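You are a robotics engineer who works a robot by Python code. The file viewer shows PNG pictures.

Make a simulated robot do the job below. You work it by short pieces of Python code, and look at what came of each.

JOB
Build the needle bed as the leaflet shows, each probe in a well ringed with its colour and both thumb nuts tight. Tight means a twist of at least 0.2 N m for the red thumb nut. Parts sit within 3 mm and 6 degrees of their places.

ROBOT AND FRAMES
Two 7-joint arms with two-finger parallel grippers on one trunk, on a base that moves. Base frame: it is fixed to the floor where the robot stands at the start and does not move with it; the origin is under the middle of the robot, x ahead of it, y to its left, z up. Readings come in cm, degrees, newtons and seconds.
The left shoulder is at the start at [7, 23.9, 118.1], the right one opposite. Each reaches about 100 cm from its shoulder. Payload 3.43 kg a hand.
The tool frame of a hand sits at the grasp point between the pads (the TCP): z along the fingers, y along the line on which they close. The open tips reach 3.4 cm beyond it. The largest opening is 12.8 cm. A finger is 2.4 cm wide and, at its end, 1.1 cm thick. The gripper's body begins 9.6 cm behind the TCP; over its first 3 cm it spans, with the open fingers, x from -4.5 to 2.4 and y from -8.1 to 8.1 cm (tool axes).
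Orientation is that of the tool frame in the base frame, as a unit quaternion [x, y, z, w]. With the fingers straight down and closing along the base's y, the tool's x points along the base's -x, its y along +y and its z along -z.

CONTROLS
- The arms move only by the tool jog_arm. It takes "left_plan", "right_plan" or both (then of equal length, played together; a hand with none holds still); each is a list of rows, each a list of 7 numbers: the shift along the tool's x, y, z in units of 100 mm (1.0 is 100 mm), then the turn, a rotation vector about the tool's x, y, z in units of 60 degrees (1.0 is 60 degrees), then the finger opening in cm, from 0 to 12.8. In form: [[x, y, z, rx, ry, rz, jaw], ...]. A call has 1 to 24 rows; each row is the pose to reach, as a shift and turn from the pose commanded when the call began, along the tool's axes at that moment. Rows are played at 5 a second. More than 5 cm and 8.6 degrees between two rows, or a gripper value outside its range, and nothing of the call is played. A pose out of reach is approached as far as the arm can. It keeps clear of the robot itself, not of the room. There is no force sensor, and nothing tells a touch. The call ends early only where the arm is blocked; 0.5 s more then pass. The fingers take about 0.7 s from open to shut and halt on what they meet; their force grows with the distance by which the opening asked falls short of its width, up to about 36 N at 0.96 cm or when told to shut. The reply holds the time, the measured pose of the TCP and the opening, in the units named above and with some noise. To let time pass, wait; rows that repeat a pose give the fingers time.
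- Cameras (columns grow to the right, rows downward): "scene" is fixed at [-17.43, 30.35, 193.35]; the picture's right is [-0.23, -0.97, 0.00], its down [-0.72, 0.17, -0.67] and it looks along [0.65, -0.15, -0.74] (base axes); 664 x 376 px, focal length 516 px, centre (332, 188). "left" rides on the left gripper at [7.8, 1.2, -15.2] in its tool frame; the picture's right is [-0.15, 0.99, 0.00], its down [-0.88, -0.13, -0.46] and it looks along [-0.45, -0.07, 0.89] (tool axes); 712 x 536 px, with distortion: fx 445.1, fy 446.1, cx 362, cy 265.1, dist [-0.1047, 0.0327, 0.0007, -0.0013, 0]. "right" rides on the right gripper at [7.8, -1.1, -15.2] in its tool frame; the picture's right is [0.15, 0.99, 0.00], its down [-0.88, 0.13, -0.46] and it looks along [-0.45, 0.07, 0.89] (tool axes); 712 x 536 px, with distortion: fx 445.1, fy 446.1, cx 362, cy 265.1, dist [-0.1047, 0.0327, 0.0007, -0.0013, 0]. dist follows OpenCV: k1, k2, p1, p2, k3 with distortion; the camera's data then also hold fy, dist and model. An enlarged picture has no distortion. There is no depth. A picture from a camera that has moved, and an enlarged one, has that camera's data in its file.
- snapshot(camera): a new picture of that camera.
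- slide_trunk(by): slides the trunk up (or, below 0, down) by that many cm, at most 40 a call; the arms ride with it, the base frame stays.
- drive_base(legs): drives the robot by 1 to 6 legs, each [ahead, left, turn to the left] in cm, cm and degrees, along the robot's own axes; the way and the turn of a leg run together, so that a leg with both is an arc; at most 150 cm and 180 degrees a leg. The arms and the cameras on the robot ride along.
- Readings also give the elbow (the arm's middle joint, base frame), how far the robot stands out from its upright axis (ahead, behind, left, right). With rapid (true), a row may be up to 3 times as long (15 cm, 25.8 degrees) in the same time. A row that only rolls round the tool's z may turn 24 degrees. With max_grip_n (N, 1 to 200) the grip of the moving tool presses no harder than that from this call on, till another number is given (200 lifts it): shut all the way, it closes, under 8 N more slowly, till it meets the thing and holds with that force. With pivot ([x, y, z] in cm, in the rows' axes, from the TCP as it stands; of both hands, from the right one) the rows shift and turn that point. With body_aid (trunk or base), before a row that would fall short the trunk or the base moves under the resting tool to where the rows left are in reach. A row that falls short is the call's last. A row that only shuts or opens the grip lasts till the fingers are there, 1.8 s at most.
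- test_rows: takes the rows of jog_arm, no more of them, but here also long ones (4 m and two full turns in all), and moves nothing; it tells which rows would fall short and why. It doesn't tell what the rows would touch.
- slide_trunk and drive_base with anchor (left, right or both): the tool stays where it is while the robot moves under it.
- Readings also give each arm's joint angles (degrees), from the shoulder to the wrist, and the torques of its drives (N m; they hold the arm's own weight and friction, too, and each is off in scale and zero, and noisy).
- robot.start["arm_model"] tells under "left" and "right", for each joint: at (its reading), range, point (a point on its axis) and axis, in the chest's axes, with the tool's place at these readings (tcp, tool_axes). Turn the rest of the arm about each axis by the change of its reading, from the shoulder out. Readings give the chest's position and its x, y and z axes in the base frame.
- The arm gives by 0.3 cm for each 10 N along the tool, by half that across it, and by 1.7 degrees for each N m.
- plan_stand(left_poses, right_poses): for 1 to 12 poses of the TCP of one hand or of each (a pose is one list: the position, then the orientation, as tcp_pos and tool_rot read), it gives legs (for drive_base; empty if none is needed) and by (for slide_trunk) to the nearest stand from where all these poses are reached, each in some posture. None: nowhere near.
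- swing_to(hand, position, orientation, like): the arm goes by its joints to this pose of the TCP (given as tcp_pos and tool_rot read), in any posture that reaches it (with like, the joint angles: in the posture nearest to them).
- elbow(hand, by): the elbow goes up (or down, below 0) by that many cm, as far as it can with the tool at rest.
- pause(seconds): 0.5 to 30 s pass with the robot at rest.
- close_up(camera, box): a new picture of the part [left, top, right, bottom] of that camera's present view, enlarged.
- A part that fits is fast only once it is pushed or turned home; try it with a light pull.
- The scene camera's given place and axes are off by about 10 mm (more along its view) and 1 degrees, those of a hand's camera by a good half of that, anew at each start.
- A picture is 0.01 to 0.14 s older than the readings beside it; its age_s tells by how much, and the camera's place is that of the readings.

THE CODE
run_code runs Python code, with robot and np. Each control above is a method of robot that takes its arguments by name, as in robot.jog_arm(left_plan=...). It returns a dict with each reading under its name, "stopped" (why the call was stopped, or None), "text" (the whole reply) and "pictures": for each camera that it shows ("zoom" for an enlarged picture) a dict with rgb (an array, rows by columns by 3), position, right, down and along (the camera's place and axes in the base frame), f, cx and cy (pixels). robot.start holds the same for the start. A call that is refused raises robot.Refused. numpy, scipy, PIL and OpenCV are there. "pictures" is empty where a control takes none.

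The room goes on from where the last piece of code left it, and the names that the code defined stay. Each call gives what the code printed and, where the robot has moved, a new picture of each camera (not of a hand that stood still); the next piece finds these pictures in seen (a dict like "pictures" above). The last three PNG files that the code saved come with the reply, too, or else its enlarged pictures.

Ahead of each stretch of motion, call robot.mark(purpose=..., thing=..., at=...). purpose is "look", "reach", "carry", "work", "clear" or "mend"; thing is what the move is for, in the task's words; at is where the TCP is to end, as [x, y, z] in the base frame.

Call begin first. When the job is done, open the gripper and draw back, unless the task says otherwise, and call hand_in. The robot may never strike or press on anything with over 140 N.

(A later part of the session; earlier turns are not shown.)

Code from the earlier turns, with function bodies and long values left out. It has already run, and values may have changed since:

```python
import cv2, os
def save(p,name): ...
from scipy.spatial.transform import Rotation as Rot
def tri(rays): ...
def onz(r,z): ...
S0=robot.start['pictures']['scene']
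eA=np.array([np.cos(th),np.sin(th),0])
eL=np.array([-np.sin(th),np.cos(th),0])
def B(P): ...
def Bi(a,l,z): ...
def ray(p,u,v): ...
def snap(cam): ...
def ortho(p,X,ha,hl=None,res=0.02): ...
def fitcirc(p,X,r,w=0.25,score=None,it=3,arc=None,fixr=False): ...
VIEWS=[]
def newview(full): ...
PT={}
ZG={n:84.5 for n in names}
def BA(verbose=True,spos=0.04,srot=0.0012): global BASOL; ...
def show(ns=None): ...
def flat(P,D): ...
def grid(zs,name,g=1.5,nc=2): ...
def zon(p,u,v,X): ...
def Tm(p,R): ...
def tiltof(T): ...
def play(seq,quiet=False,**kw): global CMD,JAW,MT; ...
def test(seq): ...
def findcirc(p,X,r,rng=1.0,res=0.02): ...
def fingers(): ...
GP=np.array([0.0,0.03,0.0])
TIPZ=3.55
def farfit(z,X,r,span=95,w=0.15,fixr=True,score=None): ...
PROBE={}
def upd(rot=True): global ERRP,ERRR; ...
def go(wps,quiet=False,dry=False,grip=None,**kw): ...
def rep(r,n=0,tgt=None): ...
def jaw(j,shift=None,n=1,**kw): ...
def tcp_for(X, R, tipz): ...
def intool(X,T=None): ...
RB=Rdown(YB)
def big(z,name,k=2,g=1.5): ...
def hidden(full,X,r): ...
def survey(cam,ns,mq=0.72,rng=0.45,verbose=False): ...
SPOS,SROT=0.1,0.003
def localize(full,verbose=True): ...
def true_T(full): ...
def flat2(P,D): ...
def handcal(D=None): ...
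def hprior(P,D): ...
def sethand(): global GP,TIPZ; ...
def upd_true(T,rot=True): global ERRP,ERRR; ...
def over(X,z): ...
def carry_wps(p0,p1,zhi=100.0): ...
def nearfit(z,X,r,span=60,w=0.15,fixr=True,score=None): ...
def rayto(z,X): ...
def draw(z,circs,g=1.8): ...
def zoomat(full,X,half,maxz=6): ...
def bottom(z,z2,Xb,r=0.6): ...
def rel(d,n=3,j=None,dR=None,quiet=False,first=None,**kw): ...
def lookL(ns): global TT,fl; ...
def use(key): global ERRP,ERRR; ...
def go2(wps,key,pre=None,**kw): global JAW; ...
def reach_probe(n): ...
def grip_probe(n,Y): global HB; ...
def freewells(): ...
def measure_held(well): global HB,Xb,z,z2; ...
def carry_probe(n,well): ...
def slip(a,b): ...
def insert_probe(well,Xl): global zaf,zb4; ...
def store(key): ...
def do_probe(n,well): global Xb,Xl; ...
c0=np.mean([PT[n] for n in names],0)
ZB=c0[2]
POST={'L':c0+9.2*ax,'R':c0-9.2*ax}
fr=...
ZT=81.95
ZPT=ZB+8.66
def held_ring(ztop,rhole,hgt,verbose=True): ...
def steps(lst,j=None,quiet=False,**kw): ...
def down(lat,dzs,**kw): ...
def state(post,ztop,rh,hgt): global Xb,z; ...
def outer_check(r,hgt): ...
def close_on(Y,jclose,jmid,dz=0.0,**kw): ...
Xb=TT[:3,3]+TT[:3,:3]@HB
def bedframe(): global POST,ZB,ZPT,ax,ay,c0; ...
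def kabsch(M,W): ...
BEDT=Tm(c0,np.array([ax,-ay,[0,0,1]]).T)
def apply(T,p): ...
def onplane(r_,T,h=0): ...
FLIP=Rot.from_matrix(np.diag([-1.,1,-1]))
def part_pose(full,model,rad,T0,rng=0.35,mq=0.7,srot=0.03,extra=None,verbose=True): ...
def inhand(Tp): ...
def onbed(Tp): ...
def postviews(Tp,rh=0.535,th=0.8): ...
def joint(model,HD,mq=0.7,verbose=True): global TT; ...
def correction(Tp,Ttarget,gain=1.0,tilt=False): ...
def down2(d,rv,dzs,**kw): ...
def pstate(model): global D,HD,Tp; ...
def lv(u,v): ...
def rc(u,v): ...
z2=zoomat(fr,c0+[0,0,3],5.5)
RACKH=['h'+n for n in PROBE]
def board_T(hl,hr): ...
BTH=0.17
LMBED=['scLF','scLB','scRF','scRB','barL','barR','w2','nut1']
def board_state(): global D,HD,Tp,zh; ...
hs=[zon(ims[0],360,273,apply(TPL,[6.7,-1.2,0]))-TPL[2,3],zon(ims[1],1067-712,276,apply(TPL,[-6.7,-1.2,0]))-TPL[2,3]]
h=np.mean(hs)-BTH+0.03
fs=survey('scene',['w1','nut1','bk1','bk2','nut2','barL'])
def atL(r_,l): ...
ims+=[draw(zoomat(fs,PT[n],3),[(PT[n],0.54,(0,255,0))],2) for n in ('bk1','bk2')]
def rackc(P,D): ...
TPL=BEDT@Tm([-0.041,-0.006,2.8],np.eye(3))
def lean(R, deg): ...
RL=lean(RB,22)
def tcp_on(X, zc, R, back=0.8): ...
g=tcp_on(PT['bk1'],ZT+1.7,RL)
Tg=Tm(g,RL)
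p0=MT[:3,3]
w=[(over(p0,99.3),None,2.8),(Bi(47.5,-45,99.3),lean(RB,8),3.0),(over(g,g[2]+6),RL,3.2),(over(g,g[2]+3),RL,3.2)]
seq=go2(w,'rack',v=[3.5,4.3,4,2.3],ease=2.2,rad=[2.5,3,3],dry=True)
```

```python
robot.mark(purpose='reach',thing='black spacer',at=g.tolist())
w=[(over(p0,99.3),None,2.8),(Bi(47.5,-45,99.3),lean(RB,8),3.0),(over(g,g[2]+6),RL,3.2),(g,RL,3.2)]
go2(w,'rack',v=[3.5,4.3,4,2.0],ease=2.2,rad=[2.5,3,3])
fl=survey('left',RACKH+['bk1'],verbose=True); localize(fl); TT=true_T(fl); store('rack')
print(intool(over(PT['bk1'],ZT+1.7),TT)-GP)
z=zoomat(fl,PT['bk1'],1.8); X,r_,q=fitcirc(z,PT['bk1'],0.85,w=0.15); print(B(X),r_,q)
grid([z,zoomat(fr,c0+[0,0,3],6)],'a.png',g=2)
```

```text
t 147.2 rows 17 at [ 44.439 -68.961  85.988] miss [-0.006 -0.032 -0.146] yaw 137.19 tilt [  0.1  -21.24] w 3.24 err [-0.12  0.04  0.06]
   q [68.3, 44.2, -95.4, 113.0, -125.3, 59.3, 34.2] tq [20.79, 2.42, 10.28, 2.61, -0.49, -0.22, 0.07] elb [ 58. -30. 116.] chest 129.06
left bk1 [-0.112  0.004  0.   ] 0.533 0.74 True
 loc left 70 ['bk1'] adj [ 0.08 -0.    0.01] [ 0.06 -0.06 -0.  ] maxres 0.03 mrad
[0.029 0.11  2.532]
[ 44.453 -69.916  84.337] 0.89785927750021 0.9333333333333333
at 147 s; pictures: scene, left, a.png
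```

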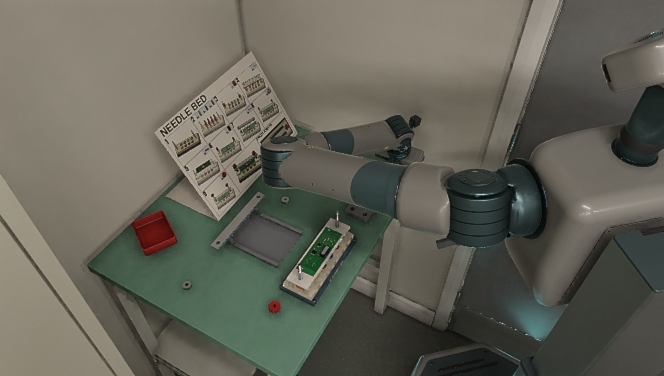

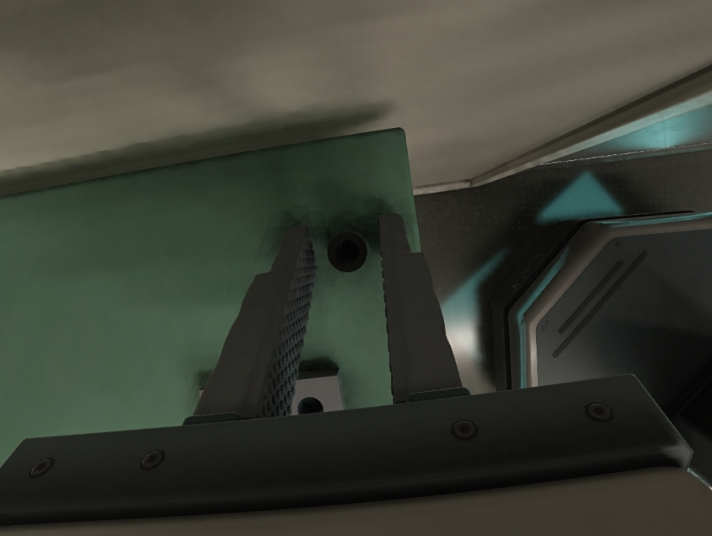

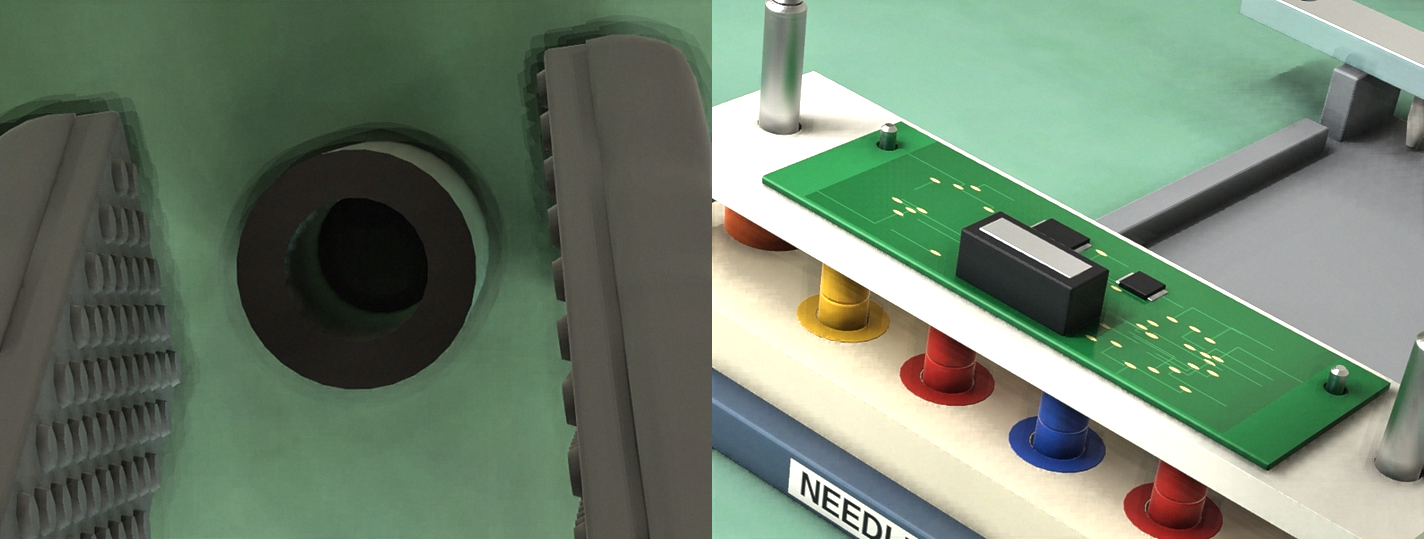

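```python
BKH=2.4
def ring_in_hand(X,rout,rhole,rng=0.4):
    """top centre of the held ring near X (world), from its hole or its rim"""
    z=zoomat(fl,X,1.8); X1=findcirc(z,X,rhole,rng); Xa,ra,qa=fitcirc(z,X1,rhole,w=0.08); Xo,ro,qo=fitcirc(z,Xa,rout,w=0.08)
    print(' ring: hole',B(Xa-X).round(3),round(ra,3),round(qa,2),'rim',B(Xo-X).round(3),round(ro,3),round(qo,2))
    return (Xa if qa>=qo else Xo),z
Y=intool(PT['bk1'],TT)-GP
close_on([0,Y[1],0],1.1,2.6)
fl=newview(snap('left')); fl['adj']=VIEWS[fl['vid']-1]['adj']; TT=true_T(fl)
X,z=ring_in_hand(PT['bk1'],0.9,0.535); HD=np.linalg.inv(TT)@Tm(X,np.eye(3)); print(HD[:3,3]-GP)
def ring_target(post,zbottom,hgt,yaw=0):
    Tt=Tm(over(POST[post],zbottom+hgt),Rot.from_euler('z',yaw,degrees=True))@np.linalg.inv(HD); return Tt[:3,3],Rot.from_matrix(Tt[:3,:3])
tgt,Rt=ring_target('R',ZPT+0.8,BKH)
robot.mark(purpose='carry',thing='black spacer onto the right post',at=(tgt-[0,0,6.66]).tolist())
p0=TT[:3,3]
w=[(over(p0,p0[2]+6)+0.8*eL,None,None),(Bi(49,-47,tgt[2]+2.0),Rt,None),(over(tgt,tgt[2]+1.9),Rt,None),(tgt,Rt,None)]
go2(w,'bed',v=[2.6,4,3,1.4],ease=2.2,rad=[3,3,1.5])
def ring_state(post,rout,rhole,hgt,fig=True):
    global HD,Xt,Xb,z,z2
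    lookL(LMBED); Xp=(TT@HD)[:3,3]; Xt,z=ring_in_hand(Xp,rout,rhole,rng=0.25); HD[:3,3]=intool(Xt,TT)
    Xb=Xt-hgt*(TT@HD)[:3,2]; o=B(Xb-over(POST[post],ZB)); print(' bottom off/height over bed',o,'lean',np.degrees([(TT@HD)[:3,2]@eA,(TT@HD)[:3,2]@eL]).round(2))
    z2=zoomat(fr,Xb,2.0)
    cs=[(Xb,rout,(0,255,0)),(Xt,rout,(0,255,255)),(over(POST[post],ZPT),0.29,(255,0,255))]
    if fig: grid([draw(z,cs,2),draw(z2,cs,2)],'a.png',g=1)
    return o
o=ring_state('R',0.9,0.535,BKH)
```

```text
t 147.8 rows 2 at [ 44.319 -69.044  86.228] miss None yaw 137.27 tilt [  0.2  -21.28] w 1.7 err [-0.13 -0.04  0.3 ]
   q [68.3, 44.1, -95.4, 113.1, -125.3, 59.4, 34.3] tq [21.67, 2.54, 10.5, 3.01, -0.24, -0.1, 0.05] elb [ 58. -30. 116.] chest 129.06
 ring: hole [-0.156  0.256  0.   ] 0.562 0.53 rim [-0.137  0.283  0.   ] 0.883 0.54
[-0.148  0.129  1.981]
t 151.1 rows 14 at [ 50.703 -40.214  98.786] miss [ 0.125 -0.109  0.068] yaw 137.05 tilt [  0.05 -21.3 ] w 1.7 err [0.05 0.01 0.14]
   q [74.4, 92.1, -91.7, 137.4, -104.6, 56.3, 4.9] tq [6.17, 4.66, 9.36, 1.38, -0.35, -0.28, 0.01] elb [ 49.   1. 129.] chest 129.15
 loc left 72 ['scRF', 'barR', 'w2'] adj [-0.07  0.07  0.01] [-0.    0.15  0.13] maxres 0.1 mrad
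 ring: hole [-0.043 -0.001  0.   ] 0.529 0.54 rim [-0.038  0.069  0.   ] 0.956 0.53
 bottom off/height over bed [-0.044  0.001  9.535] lean [ 0.25 -0.09]
at 151 s; pictures: scene, left, a.png
```

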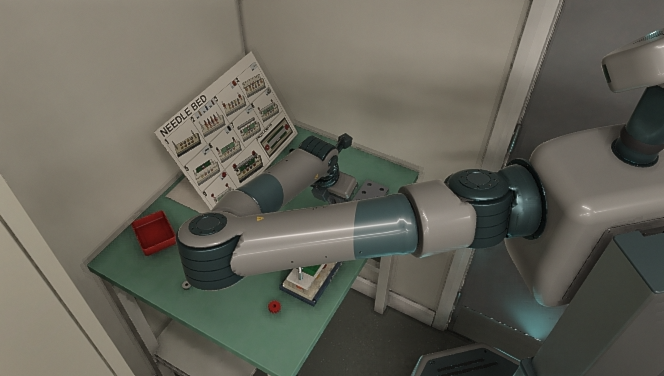

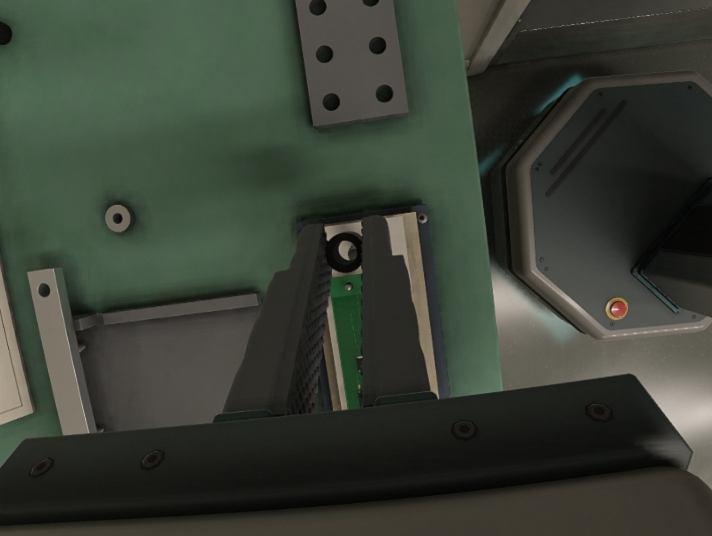

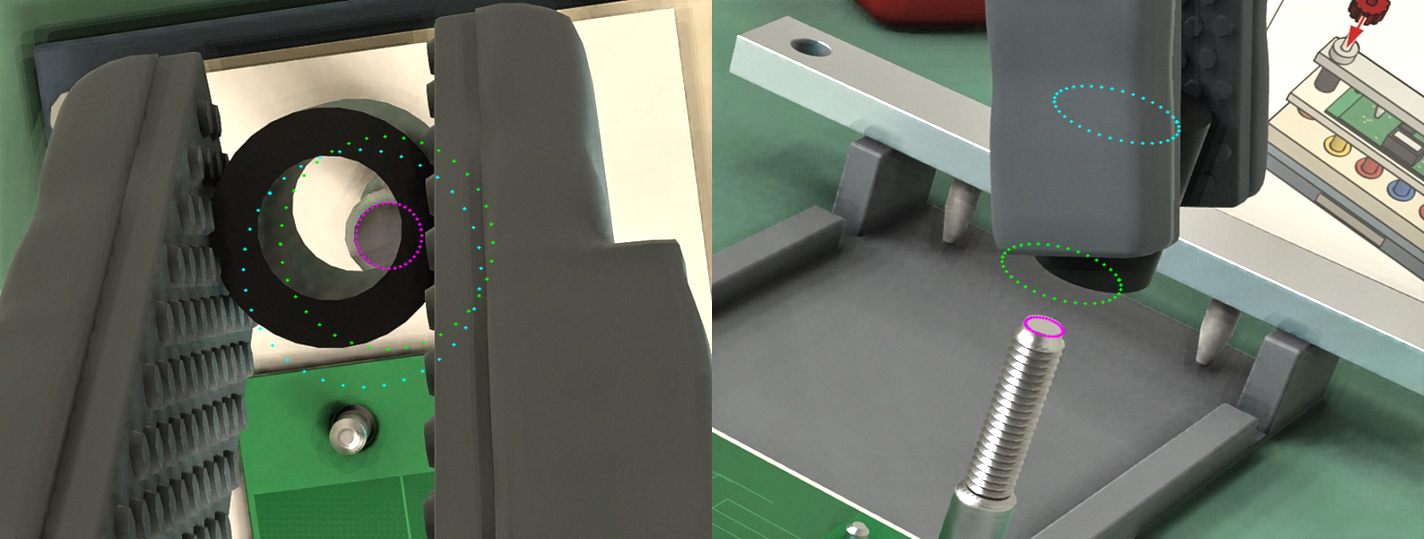

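```python
def ring_in_hand(X,rout,rhole,rng=0.5,pol=1):
    z=zoomat(fl,X,1.8); res=0.02; h=rng+rout+0.15
    O=ortho(z,X,h,res=res).astype(np.float32); O=np.log(cv2.GaussianBlur(O,(0,0),1.2)+8)
    gx=cv2.Sobel(O,cv2.CV_32F,1,0);gy=cv2.Sobel(O,cv2.CV_32F,0,1); m=int(rng/res); c=int(round(h/res)); acc=np.zeros((2*m+1,2*m+1))
    for r in (rout,rhole):
        for a in np.radians(np.arange(0,360,6)):
            g=np.sqrt(np.linalg.norm(gx*np.cos(a)+gy*np.sin(a),axis=2)); di,dj=int(round(r/res*np.sin(a))),int(round(r/res*np.cos(a)))
            acc+=g[c+di-m:c+di+m+1,c+dj-m:c+dj+m+1]
    i,j=np.unravel_index(acc.argmax(),acc.shape); X1=np.asarray(X)-(i-m)*res*eA-(j-m)*res*eL
    Xa,ra,qa=fitcirc(z,X1,rhole,w=0.06); Xo,ro,qo=fitcirc(z,X1,rout,w=0.06)
    print(' ring: both',B(X1-X).round(3),'hole',B(Xa-X).round(3),round(ra,3),round(qa,2),'rim',B(Xo-X).round(3),round(ro,3),round(qo,2))
    return (X1+Xa+Xo)/3,z
LMBED=['scLF','scLB','scRF','scRB','barL','barR','w2','nut1','bk2','w1','hb0','hf0','hb1','hf1','hb2','hf2']
def ring_state(post,rout,rhole,hgt,fig=True,rng=0.5):
    global HD,Xt,Xb,z,z2
    lookL(LMBED); Xp=(TT@HD)[:3,3]; Xt,z=ring_in_hand(Xp,rout,rhole,rng=rng); HD[:3,3]=intool(Xt,TT)
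    Xb=Xt-hgt*(TT@HD)[:3,2]; o=B(Xb-over(POST[post],ZB)); print(' bottom off/height over bed',o,'lean',np.degrees([(TT@HD)[:3,2]@eA,(TT@HD)[:3,2]@eL]).round(2),'in tool',(HD[:3,3]-GP).round(2))
    z2=zoomat(fr,Xb,2.0)
    cs=[(Xb,rout,(0,255,0)),(Xt,rout,(0,255,255)),(Xb,rhole,(0,255,0)),(over(POST[post],ZPT),0.29,(255,0,255))]
    if fig: grid([draw(z,cs,2),draw(z2,cs,2)],'a.png',g=1)
    return o
o=ring_state('R',0.9,0.535,BKH)
```

```text
loc left 73 ['scRF', 'barR', 'w2', 'hb0', 'hf0', 'hb1', 'hf1'] adj [-0.08  0.06 -0.01] [0.03 0.15 0.13] maxres 0.17 mrad
 ring: both [ 0.18 -0.36  0.  ] hole [ 0.2   -0.337  0.   ] 0.546 0.98 rim [ 0.202 -0.338  0.   ] 0.909 0.78
 bottom off/height over bed [ 0.149 -0.347  9.522] lean [ 0.22 -0.11] in tool [ 0.17 -0.02  2.11]
at 151 s; pictures: a.png
```

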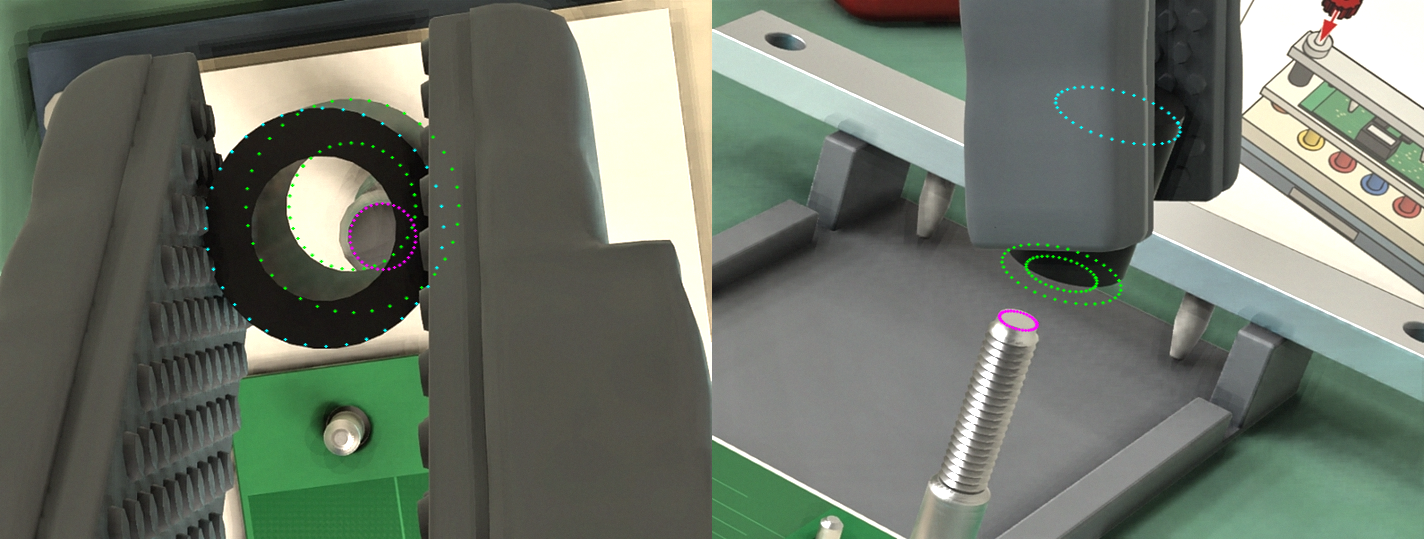

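```python
def fix_depth(rout,hgt):
    """slide the held ring along the left camera's ray till its lower rim fits the right picture"""
    global Xt,Xb
    o_,d_=rayto(fl,Xt); Xr,_,q=nearfit(z2,Xb,rout,span=60,w=0.45); Xr,_,q=nearfit(z2,Xr,rout,span=60,w=0.15)
    X3,e=tri([(o_-hgt*(TT@HD)[:3,2],d_),rayto(z2,Xr)]); print(' depth fix',B(X3-Xb),'gap',round(2*e[0],3),'q',round(q,2))
    if q>0.5 and e[0]<0.04:
        Xt=Xt+(X3-Xb); Xb=X3; HD[:3,3]=intool(Xt,TT)
    return B(Xb-over(POST[PST],ZB))
PST='R'; o=fix_depth(0.9,BKH); print(o)
assert abs(o[2]-9.73)<0.15
def slide_on(post,rout,rhole,hgt,seat,o):
    h=o[2]-8.66
    down(-Bi(o[0],o[1],0),[0.15,0.65*h,h+0.2,h+1.4,h+2.4])
    o=ring_state(post,rout,rhole,hgt,rng=0.12); assert o[2]<6.65
    down(-Bi(o[0],o[1],0)*0.85,[0.1,0.5,1.0,1.6])
    o=ring_state(post,rout,rhole,hgt,rng=0.12); assert o[2]<5.1
    h=o[2]-seat+0.03
    down(-Bi(o[0],o[1],0)*0.4,[0.25*h,0.7*h,0.93*h,h])
    return ring_state(post,rout,rhole,hgt,rng=0.12)
o=slide_on('R',0.9,0.535,BKH,2.8,o)
```

```text
depth fix [-0.016  0.095 -0.15 ] gap 0.181 q 0.55
[ 0.149 -0.347  9.522]
Traceback (most recent call last):
  File "code65", line 11, in <module>
    assert abs(o[2]-9.73)<0.15
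           ^^^^^^^^^^^^^^^^^^^
AssertionError
at 151 s; pictures: none, as the robot has not moved
```

```python
def shift_depth(dz):
    global Xt,Xb
    o_,d_=rayto(fl,Xt); sh=d_*dz/d_[2]; Xt=Xt+sh; Xb=Xb+sh; HD[:3,3]=intool(Xt,TT); return B(Xb-over(POST[PST],ZB))
o=shift_depth(0.23); print(o)
chk=draw(z2,[(Xb,0.9,(0,255,0))],2.5)
def slide_on(post,rout,rhole,hgt,seat,o):
    h=o[2]-8.66
    down(-Bi(o[0],o[1],0),[0.15,0.65*h,h+0.2,h+1.4,h+2.4])
    o=ring_state(post,rout,rhole,hgt,rng=0.12); assert o[2]<6.65
    down(-Bi(o[0],o[1],0)*0.85,[0.1,0.5,1.0,1.6])
    o=ring_state(post,rout,rhole,hgt,rng=0.12); assert o[2]<5.1
    h=o[2]-seat+0.03
    down(-Bi(o[0],o[1],0)*0.4,[0.25*h,0.7*h,0.93*h,h])
    return ring_state(post,rout,rhole,hgt,rng=0.12)
o=slide_on('R',0.9,0.535,BKH,2.8,o); save(chk,'b.png')
```

```text
[ 0.125 -0.361  9.752]
t 152.6 rows 5 at [ 50.605 -40.15   95.085] miss None yaw 137.31 tilt [  0.04 -21.28] w 1.7 err [ 0.08 -0.29 -0.07]
   q [70.3, 90.8, -94.7, 135.7, -110.3, 51.5, 6.3] tq [6.64, 5.75, 8.69, 1.72, -0.21, -0.33, 0.14] elb [ 50.   1. 128.] chest 129.15
 loc left 74 ['scRF', 'scRB', 'w2', 'hb0', 'hf0', 'hb1', 'hf1'] adj [-0.05  0.18  0.06] [ 0.11  0.16 -0.06] maxres 0.92 mrad
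 ring: both [0. 0. 0.] hole [0.005 0.006 0.   ] 0.537 0.88 rim [0.007 0.008 0.   ] 0.899 0.79
 bottom off/height over bed [ 0.085 -0.15   6.116] lean [ 0.27 -0.2 ] in tool [ 0.27 -0.    1.9 ]
t 153.8 rows 4 at [ 50.327 -39.693  93.822] miss None yaw 137.26 tilt [  0.11 -21.44] w 1.7 err [-0.13  0.04  0.27]
   q [68.6, 90.4, -95.9, 135.1, -112.9, 49.3, 6.9] tq [5.51, 7.03, 7.06, 2.0, 0.03, 0.26, 0.2] elb [ 50.   1. 128.] chest 129.15
 loc left 75 ['scRF', 'scRB', 'w2', 'hb0', 'hf0', 'hb1'] adj [ 0.12 -0.   -0.12] [ 0.03  0.03 -0.08] maxres 0.93 mrad
 ring: both [-0.02 -0.    0.  ] hole [-0.003  0.003  0.   ] 0.536 0.87 rim [0.004 0.003 0.   ] 0.899 0.79
 bottom off/height over bed [-0.012  0.061  4.677] lean [0.15 0.12] in tool [0.27 0.   1.9 ]
t 154.9 rows 4 at [ 50.45  -39.834  91.877] miss None yaw 137.12 tilt [  0.14 -21.3 ] w 1.7 err [-0.01 -0.07  0.23]
   q [66.7, 89.1, -97.1, 133.9, -116.1, 47.4, 8.5] tq [6.05, 6.85, 7.35, 3.3, 0.15, -0.15, 0.2] elb [ 51.   0. 127.] chest 129.15
 loc left 76 ['scRF', 'scRB', 'w2', 'hb0', 'hf0'] adj [-0.02  0.07 -0.06] [0.03 0.09 0.08] maxres 1.07 mrad
 ring: both [-0.02 -0.02  0.  ] hole [0.01  0.001 0.   ] 0.541 0.78 rim [0.015 0.003 0.   ] 0.9 0.76
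 bottom off/height over bed [-0.046  0.016  2.791] lean [ 0.13 -0.06] in tool [0.27 0.   1.9 ]
at 155 s; pictures: scene, left, a.png, b.png
```

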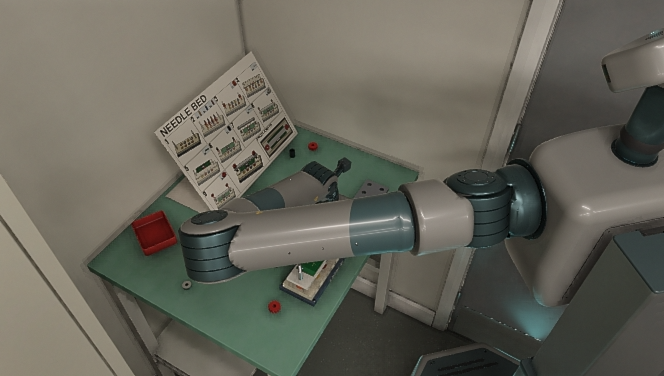

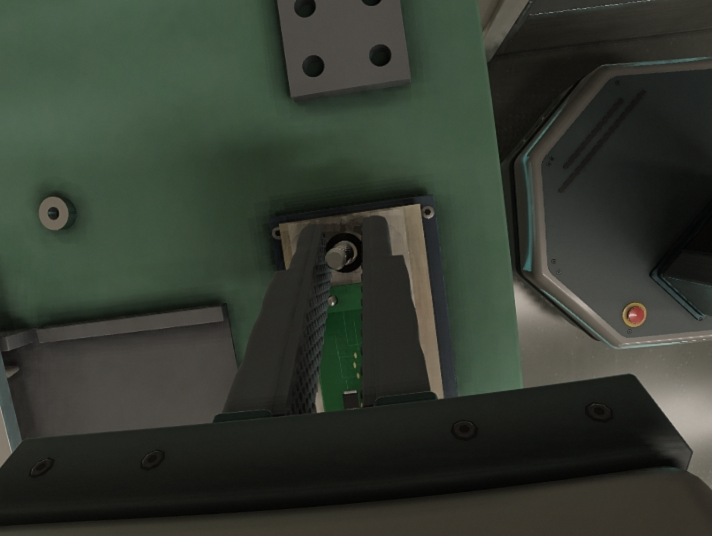

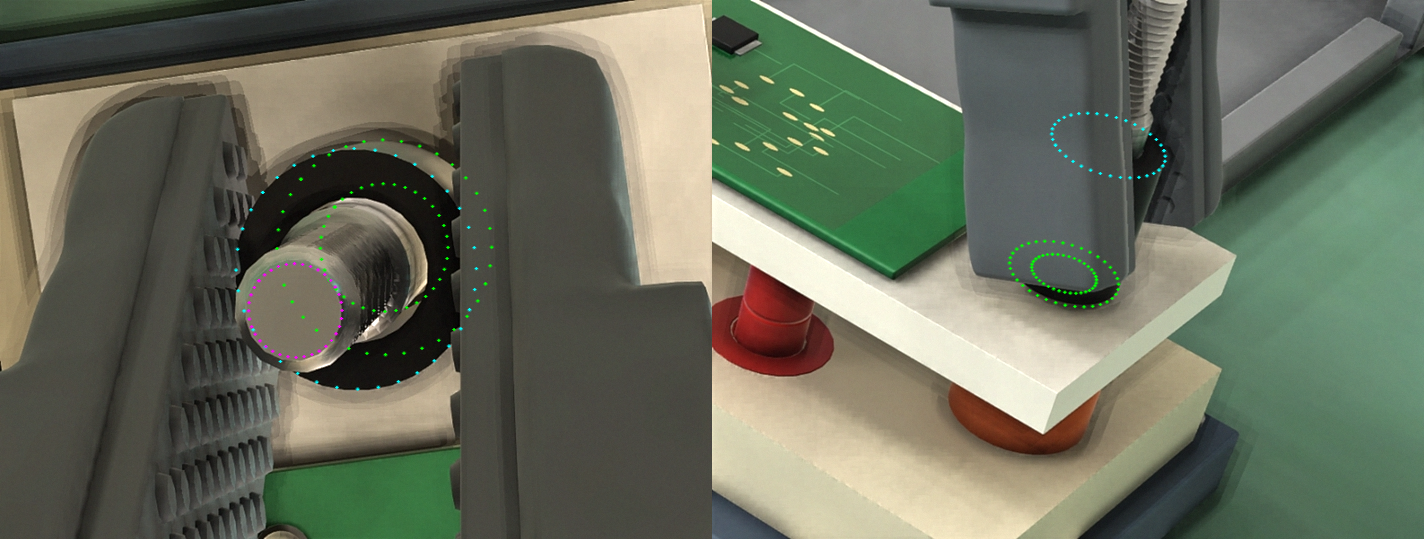

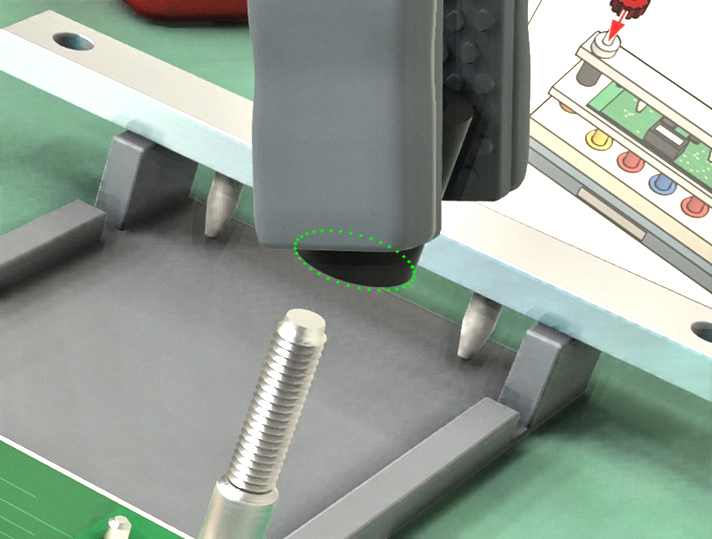

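```python
store('bed')
p0=TT[:3,3]; g=tcp_on(PT['bk2'],ZT+1.7,RL)
robot.mark(purpose='clear',thing='black spacer on the right post',at=over(p0,99).tolist())
jaw(3.0)
robot.mark(purpose='reach',thing='second black spacer',at=g.tolist())
w=[(over(p0,100.0),None,3.2),(over(g,g[2]+7),RL,3.0),(g,RL,3.0)]
seq=go2(w,'rack',v=[3.2,4.3,2.0],ease=2.2,rad=[2.2,3],dry=True)
go2(w,'rack',v=[3.2,4.3,2.0],ease=2.2,rad=[2.2,3])
fl=survey('left',['bk2','nut2','w2'],verbose=True); localize(fl); TT=true_T(fl); store('far')
print(intool(over(PT['bk2'],ZT+1.7),TT)-GP)
X,z=ring_in_hand(PT['bk2'],0.9,0.535)
grid([draw(z,[(X,0.9,(0,255,0))],2),draw(zoomat(fr,POST['R']+[0,0,4],2.5),[(over(POST['R'],ZB+2.8),0.9,(0,255,0)),(over(POST['R'],ZB+5.2),0.9,(0,255,0))],2)],'a.png',g=1)
```

```text
t 155.4 rows 1 at [ 50.228 -39.617  91.786] miss None yaw 137.32 tilt [  0.06 -21.23] w 2.97 err [-0.23  0.14  0.14]
   q [66.6, 89.1, -97.2, 134.0, -116.1, 47.3, 8.5] tq [6.06, 8.28, 8.08, 1.85, 0.0, -0.31, 0.07] elb [ 51.   0. 127.] chest 129.15
17 rows every row is in reach
t 159.3 rows 17 at [ 78.5   -61.405  86.126] miss [ 0.145 -0.048 -0.008] yaw 137.39 tilt [  0.02 -21.53] w 3.03 err [0.06 0.04 0.15]
   q [70.0, 48.9, -88.0, 58.7, -80.3, 53.9, -38.8] tq [23.55, 5.04, 9.4, -0.35, 0.03, -0.18, 0.28] elb [ 58. -27. 119.] chest 129.32
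left bk2 [-0.155 -0.091  0.   ] 0.534 0.82 True
left nut2 [-0.163 -0.089  0.   ] 0.437 0.92 True
 loc left 77 ['bk2', 'nut2'] adj [0.12 0.07 0.01] [ 0.13 -0.03  0.05] maxres 0.04 mrad
[0.036 0.302 2.69 ]
 ring: both [ 0.   -0.02  0.  ] hole [ 0.002 -0.005  0.   ] 0.535 0.83 rim [ 0.006 -0.007  0.   ] 0.899 0.89
at 159 s; pictures: scene, left, a.png
```

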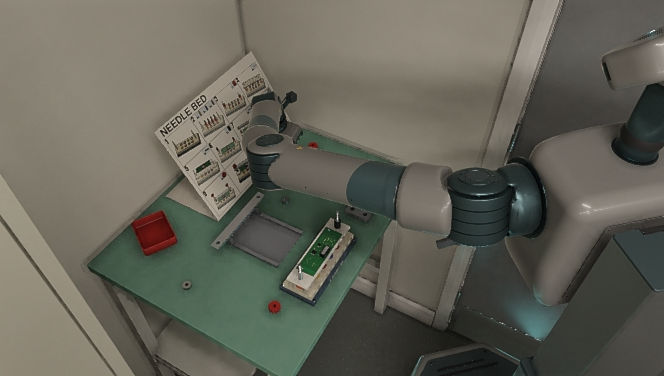

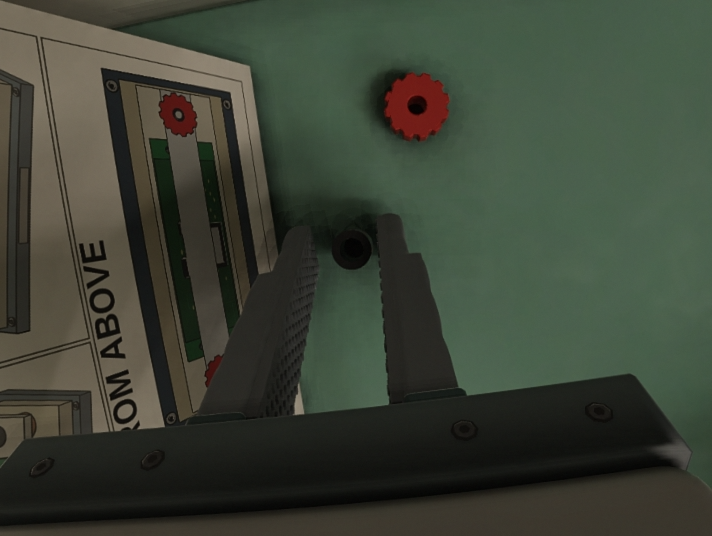

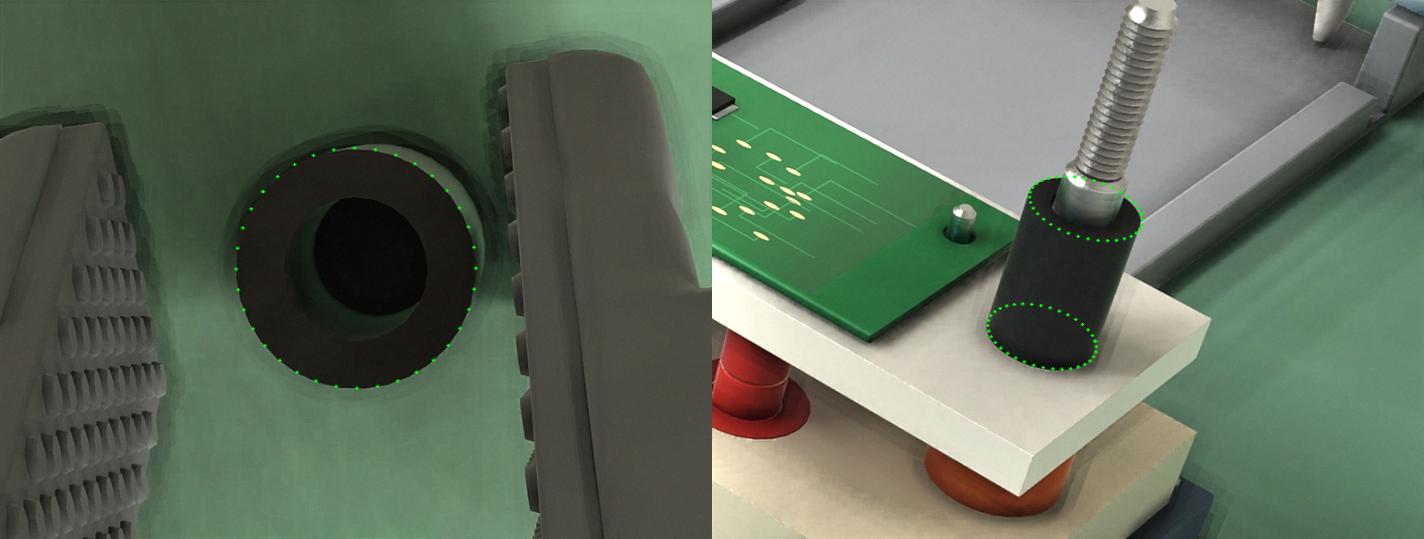

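```python
Y=intool(PT['bk2'],TT)-GP
close_on([0,Y[1],0],1.1,2.5)
lookL(['nut2']); X,z=ring_in_hand(PT['bk2'],0.9,0.535); HD=np.linalg.inv(TT)@Tm(X,np.eye(3)); print(HD[:3,3]-GP)
LMBED.remove('bk2')
PST='L'; tgt,Rt=ring_target('L',ZPT+0.8,BKH)
robot.mark(purpose='carry',thing='black spacer onto the left post',at=(tgt-[0,0,6.66]).tolist())
p0=TT[:3,3]
w=[(over(p0,p0[2]+6)-0.6*eA,None,None),(Bi(55,-28,tgt[2]+2.0),Rt,None),(over(tgt,tgt[2]+1.9),Rt,None),(tgt,Rt,None)]
go2(w,'bed',v=[2.6,4.5,3,1.4],ease=2.2,rad=[3,3,1.5])
o=ring_state('L',0.9,0.535,BKH,rng=0.3)
```

```text
t 160.1 rows 2 at [ 78.263 -61.448  85.915] miss None yaw 137.38 tilt [ -0.02 -21.55] w 1.69 err [ 0.13 -0.01 -0.06]
   q [69.9, 49.1, -88.2, 59.5, -80.7, 53.6, -38.0] tq [23.31, 6.04, 9.14, 0.26, 0.11, -0.14, 0.07] elb [ 58. -27. 119.] chest 129.32
 loc left 78 ['nut2'] adj [ 0.03  0.03 -0.01] [0.05 0.   0.01] maxres 0.01 mrad
 ring: both [-0.06 -0.08  0.  ] hole [-0.049 -0.07   0.   ] 0.532 0.83 rim [-0.044 -0.075  0.   ] 0.891 0.71
[0.377 0.005 1.798]
t 164.0 rows 18 at [ 50.453 -21.295  98.275] miss [ 0.032 -0.016 -0.073] yaw 137.42 tilt [ -0.12 -21.48] w 1.69 err [-0.02  0.05  0.04]
   q [74.8, 120.5, -99.3, 133.2, -86.6, 49.7, -35.5] tq [-5.1, 4.61, 8.43, 0.78, 0.01, -0.25, 0.18] elb [ 33.  13. 133.] chest 128.77
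 loc left 79 ['scLF', 'barL', 'nut1', 'w1'] adj [0.03 0.09 0.09] [ 0.07 -0.05 -0.03] maxres 0.22 mrad
 ring: both [-0.02 -0.    0.  ] hole [0.001 0.008 0.   ] 0.534 0.97 rim [0.001 0.006 0.   ] 0.891 0.74
 bottom off/height over bed [0.078 0.084 9.476] lean [ 0.06 -0.05] in tool [0.37 0.01 1.8 ]
at 164 s; pictures: scene, left, a.png
```

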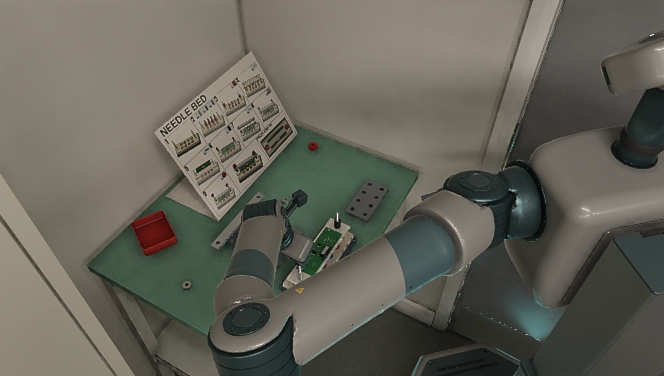

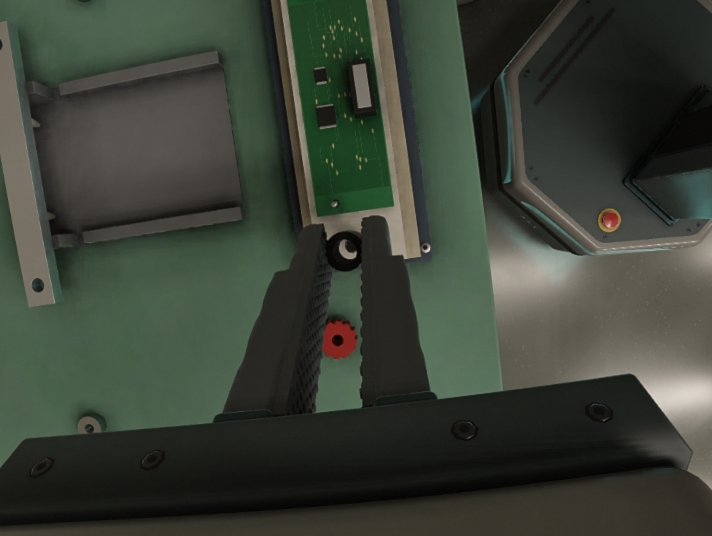

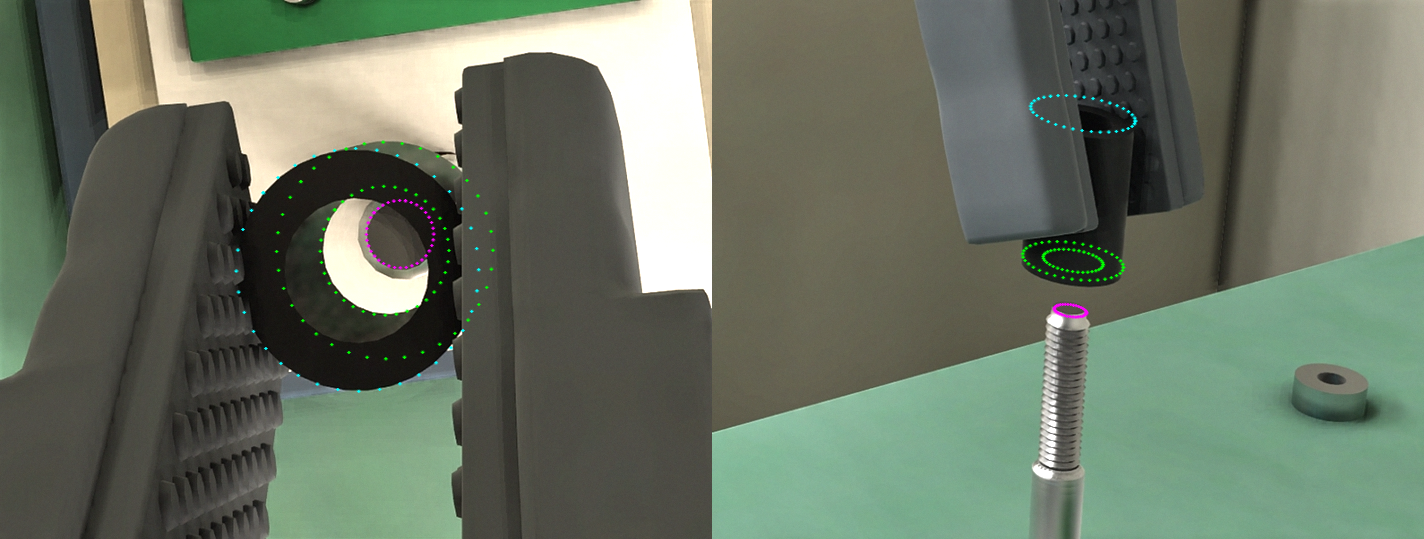

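```python
o=shift_depth(-0.13); print(o)
o=slide_on('L',0.9,0.535,BKH,2.8,o)
```

```text
[0.091 0.091 9.346]
t 165.7 rows 5 at [ 50.299 -21.471  95.229] miss None yaw 137.35 tilt [  0.09 -21.49] w 1.69 err [-0.08 -0.04  0.08]
   q [76.7, 118.4, -106.7, 132.1, -92.0, 45.8, -33.8] tq [-4.88, 4.06, 7.84, 2.02, 0.24, -0.19, 0.16] elb [ 34.  13. 132.] chest 129.1
 loc left 80 ['scLF', 'nut1'] adj [-0.01  0.09 -0.07] [ 0.05  0.1  -0.05] maxres 0.15 mrad
 ring: both [ 0.   -0.02  0.  ] hole [-0.004 -0.01   0.   ] 0.525 0.73 rim [ 0.008 -0.001  0.   ] 0.896 0.74
 bottom off/height over bed [-0.129 -0.054  6.146] lean [-0.04 -0.15] in tool [ 0.33 -0.    1.92]
t 166.9 rows 4 at [ 50.44  -21.336  93.734] miss None yaw 137.34 tilt [  0.2  -21.39] w 1.69 err [-0.05  0.05  0.19]
   q [76.4, 117.1, -109.2, 131.1, -93.8, 43.4, -33.4] tq [-4.23, 4.13, 7.67, 2.7, 0.43, -0.25, 0.08] elb [ 35.  13. 132.] chest 129.1
 loc left 81 ['scLF', 'nut1'] adj [-0.04  0.03 -0.11] [-0.06  0.04 -0.05] maxres 0.15 mrad
 ring: both [0. 0. 0.] hole [0.01  0.015 0.   ] 0.541 0.84 rim [0.005 0.01  0.   ] 0.896 0.78
 bottom off/height over bed [-0.016 -0.014  4.605] lean [-0.11 -0.14] in tool [ 0.32 -0.01  1.91]
t 167.9 rows 4 at [ 50.476 -21.442  91.63 ] miss None yaw 137.37 tilt [  0.15 -21.49] w 1.69 err [-0.02 -0.06 -0.08]
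   q [76.0, 115.5, -112.2, 129.9, -96.0, 40.4, -32.6] tq [-3.85, 3.6, 7.02, 2.78, 0.23, -0.4, 0.2] elb [ 36.  12. 132.] chest 129.11
 loc left 82 ['scLF', 'nut1'] adj [-0.06  0.08  0.14] [ 0.06  0.16 -0.05] maxres 0.16 mrad
 ring: both [-0.02 -0.    0.  ] hole [0.    0.008 0.   ] 0.541 0.7 rim [-0.001  0.003  0.   ] 0.896 0.72
 bottom off/height over bed [-0.015 -0.012  2.755] lean [-0.06 -0.19] in tool [ 0.32 -0.    1.91]
at 168 s; pictures: scene, left, a.png
```

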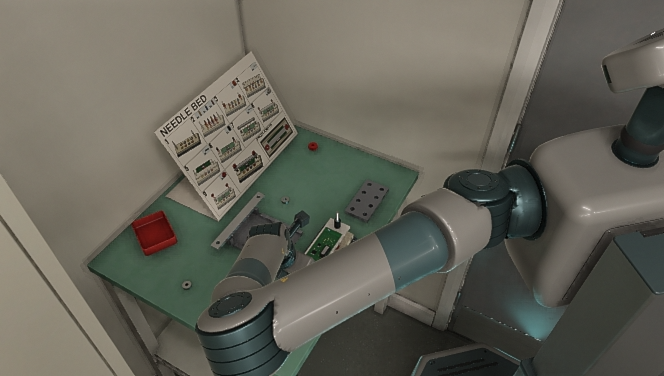

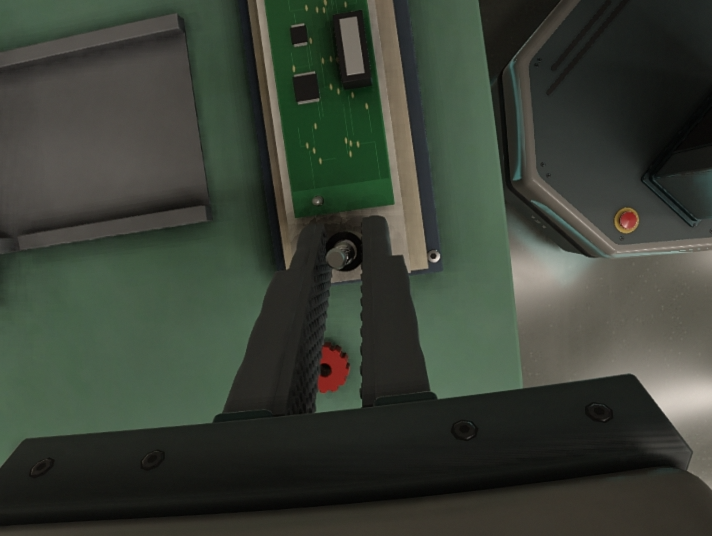

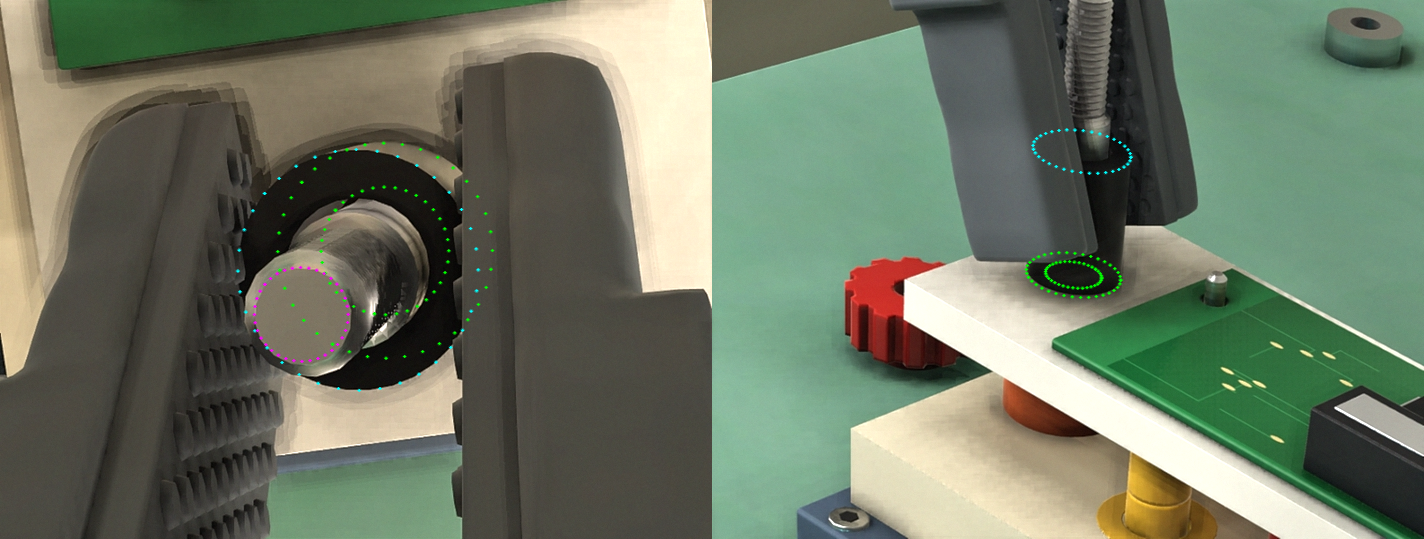

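```python
store('bed')
BARM={'barL':(9.2,0,0),'barR':(-9.2,0,0)}
def bar_T(hl,hr):
    u=hl-hr; u/=np.linalg.norm(u); y=np.cross([0,0,1],u); y/=np.linalg.norm(y); return Tm((hl+hr)/2,np.array([u,y,np.cross(u,y)]).T)
zbar=(PT['barL'][2]+PT['barR'][2])/2
TBAR=bar_T(over(PT['barL'],zbar),over(PT['barR'],zbar)); print(B(TBAR[:3,3]))
RPB=Rot.from_matrix(TBAR[:3,:3])*FLIP; g=apply(TBAR,[0,0,-1.35])-RPB.apply(GP+[0,0,TIPZ])
p0=TT[:3,3]
robot.mark(purpose='clear',thing='black spacer on the left post',at=over(p0,99).tolist())
jaw(3.0)
robot.mark(purpose='reach',thing='hold-down bar',at=g.tolist())
w=[(over(p0,100.0),None,3.2),(over(g,g[2]+7),RPB,3.8),(g,RPB,3.8)]
go2(w,'left',v=[3.2,4.3,2.2],ease=2.2,rad=[2.2,3])
fl=survey('left',['barL','barR','w2','scRB','scLB','w1'],verbose=True); localize(fl); TT=true_T(fl); store('left'); HD=inhand(TBAR)
grid([zoomat(fr,TBAR[:3,3]-[0,0,1],6),draw(zoomat(fr,POST['L']+[0,0,4],2.5),[(over(POST['L'],ZB+2.8),0.9,(0,255,0)),(over(POST['L'],ZB+5.2),0.9,(0,255,0))],1)],'a.png',g=1.7)
```

```text
[ 75.748 -31.43   85.339]
t 168.5 rows 1 at [ 50.316 -21.471  91.641] miss None yaw 137.39 tilt [  0.05 -21.37] w 2.97 err [-0.18 -0.09 -0.07]
   q [76.0, 115.3, -112.4, 129.9, -96.3, 40.2, -32.3] tq [-3.02, 4.43, 8.55, 1.59, 0.04, -0.24, 0.03] elb [ 36.  12. 132.] chest 129.1
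t 171.8 rows 14 at [ 75.786 -31.654  87.374] miss [ 0.043 -0.207 -0.088] yaw 137.41 tilt [-0.04 -0.26] w 3.92 err [ 0.02 -0.11 -0.01]
   q [68.0, 76.1, -90.9, 83.4, -92.8, 67.0, -34.6] tq [14.3, 8.73, 10.31, -0.05, -0.1, 0.06, 0.16] elb [ 55.  -8. 124.] chest 129.34
left barR [-0.015 -0.023  0.   ] 0.544 0.88 True
 loc left 83 ['barR'] adj [0.01 0.02 0.  ] [0.02 0.   0.  ] maxres 0.0 mrad
 in hand [-0.194  0.056  2.037] [ 0.03 -0.24 -0.  ]
at 172 s; pictures: scene, left, a.png
```

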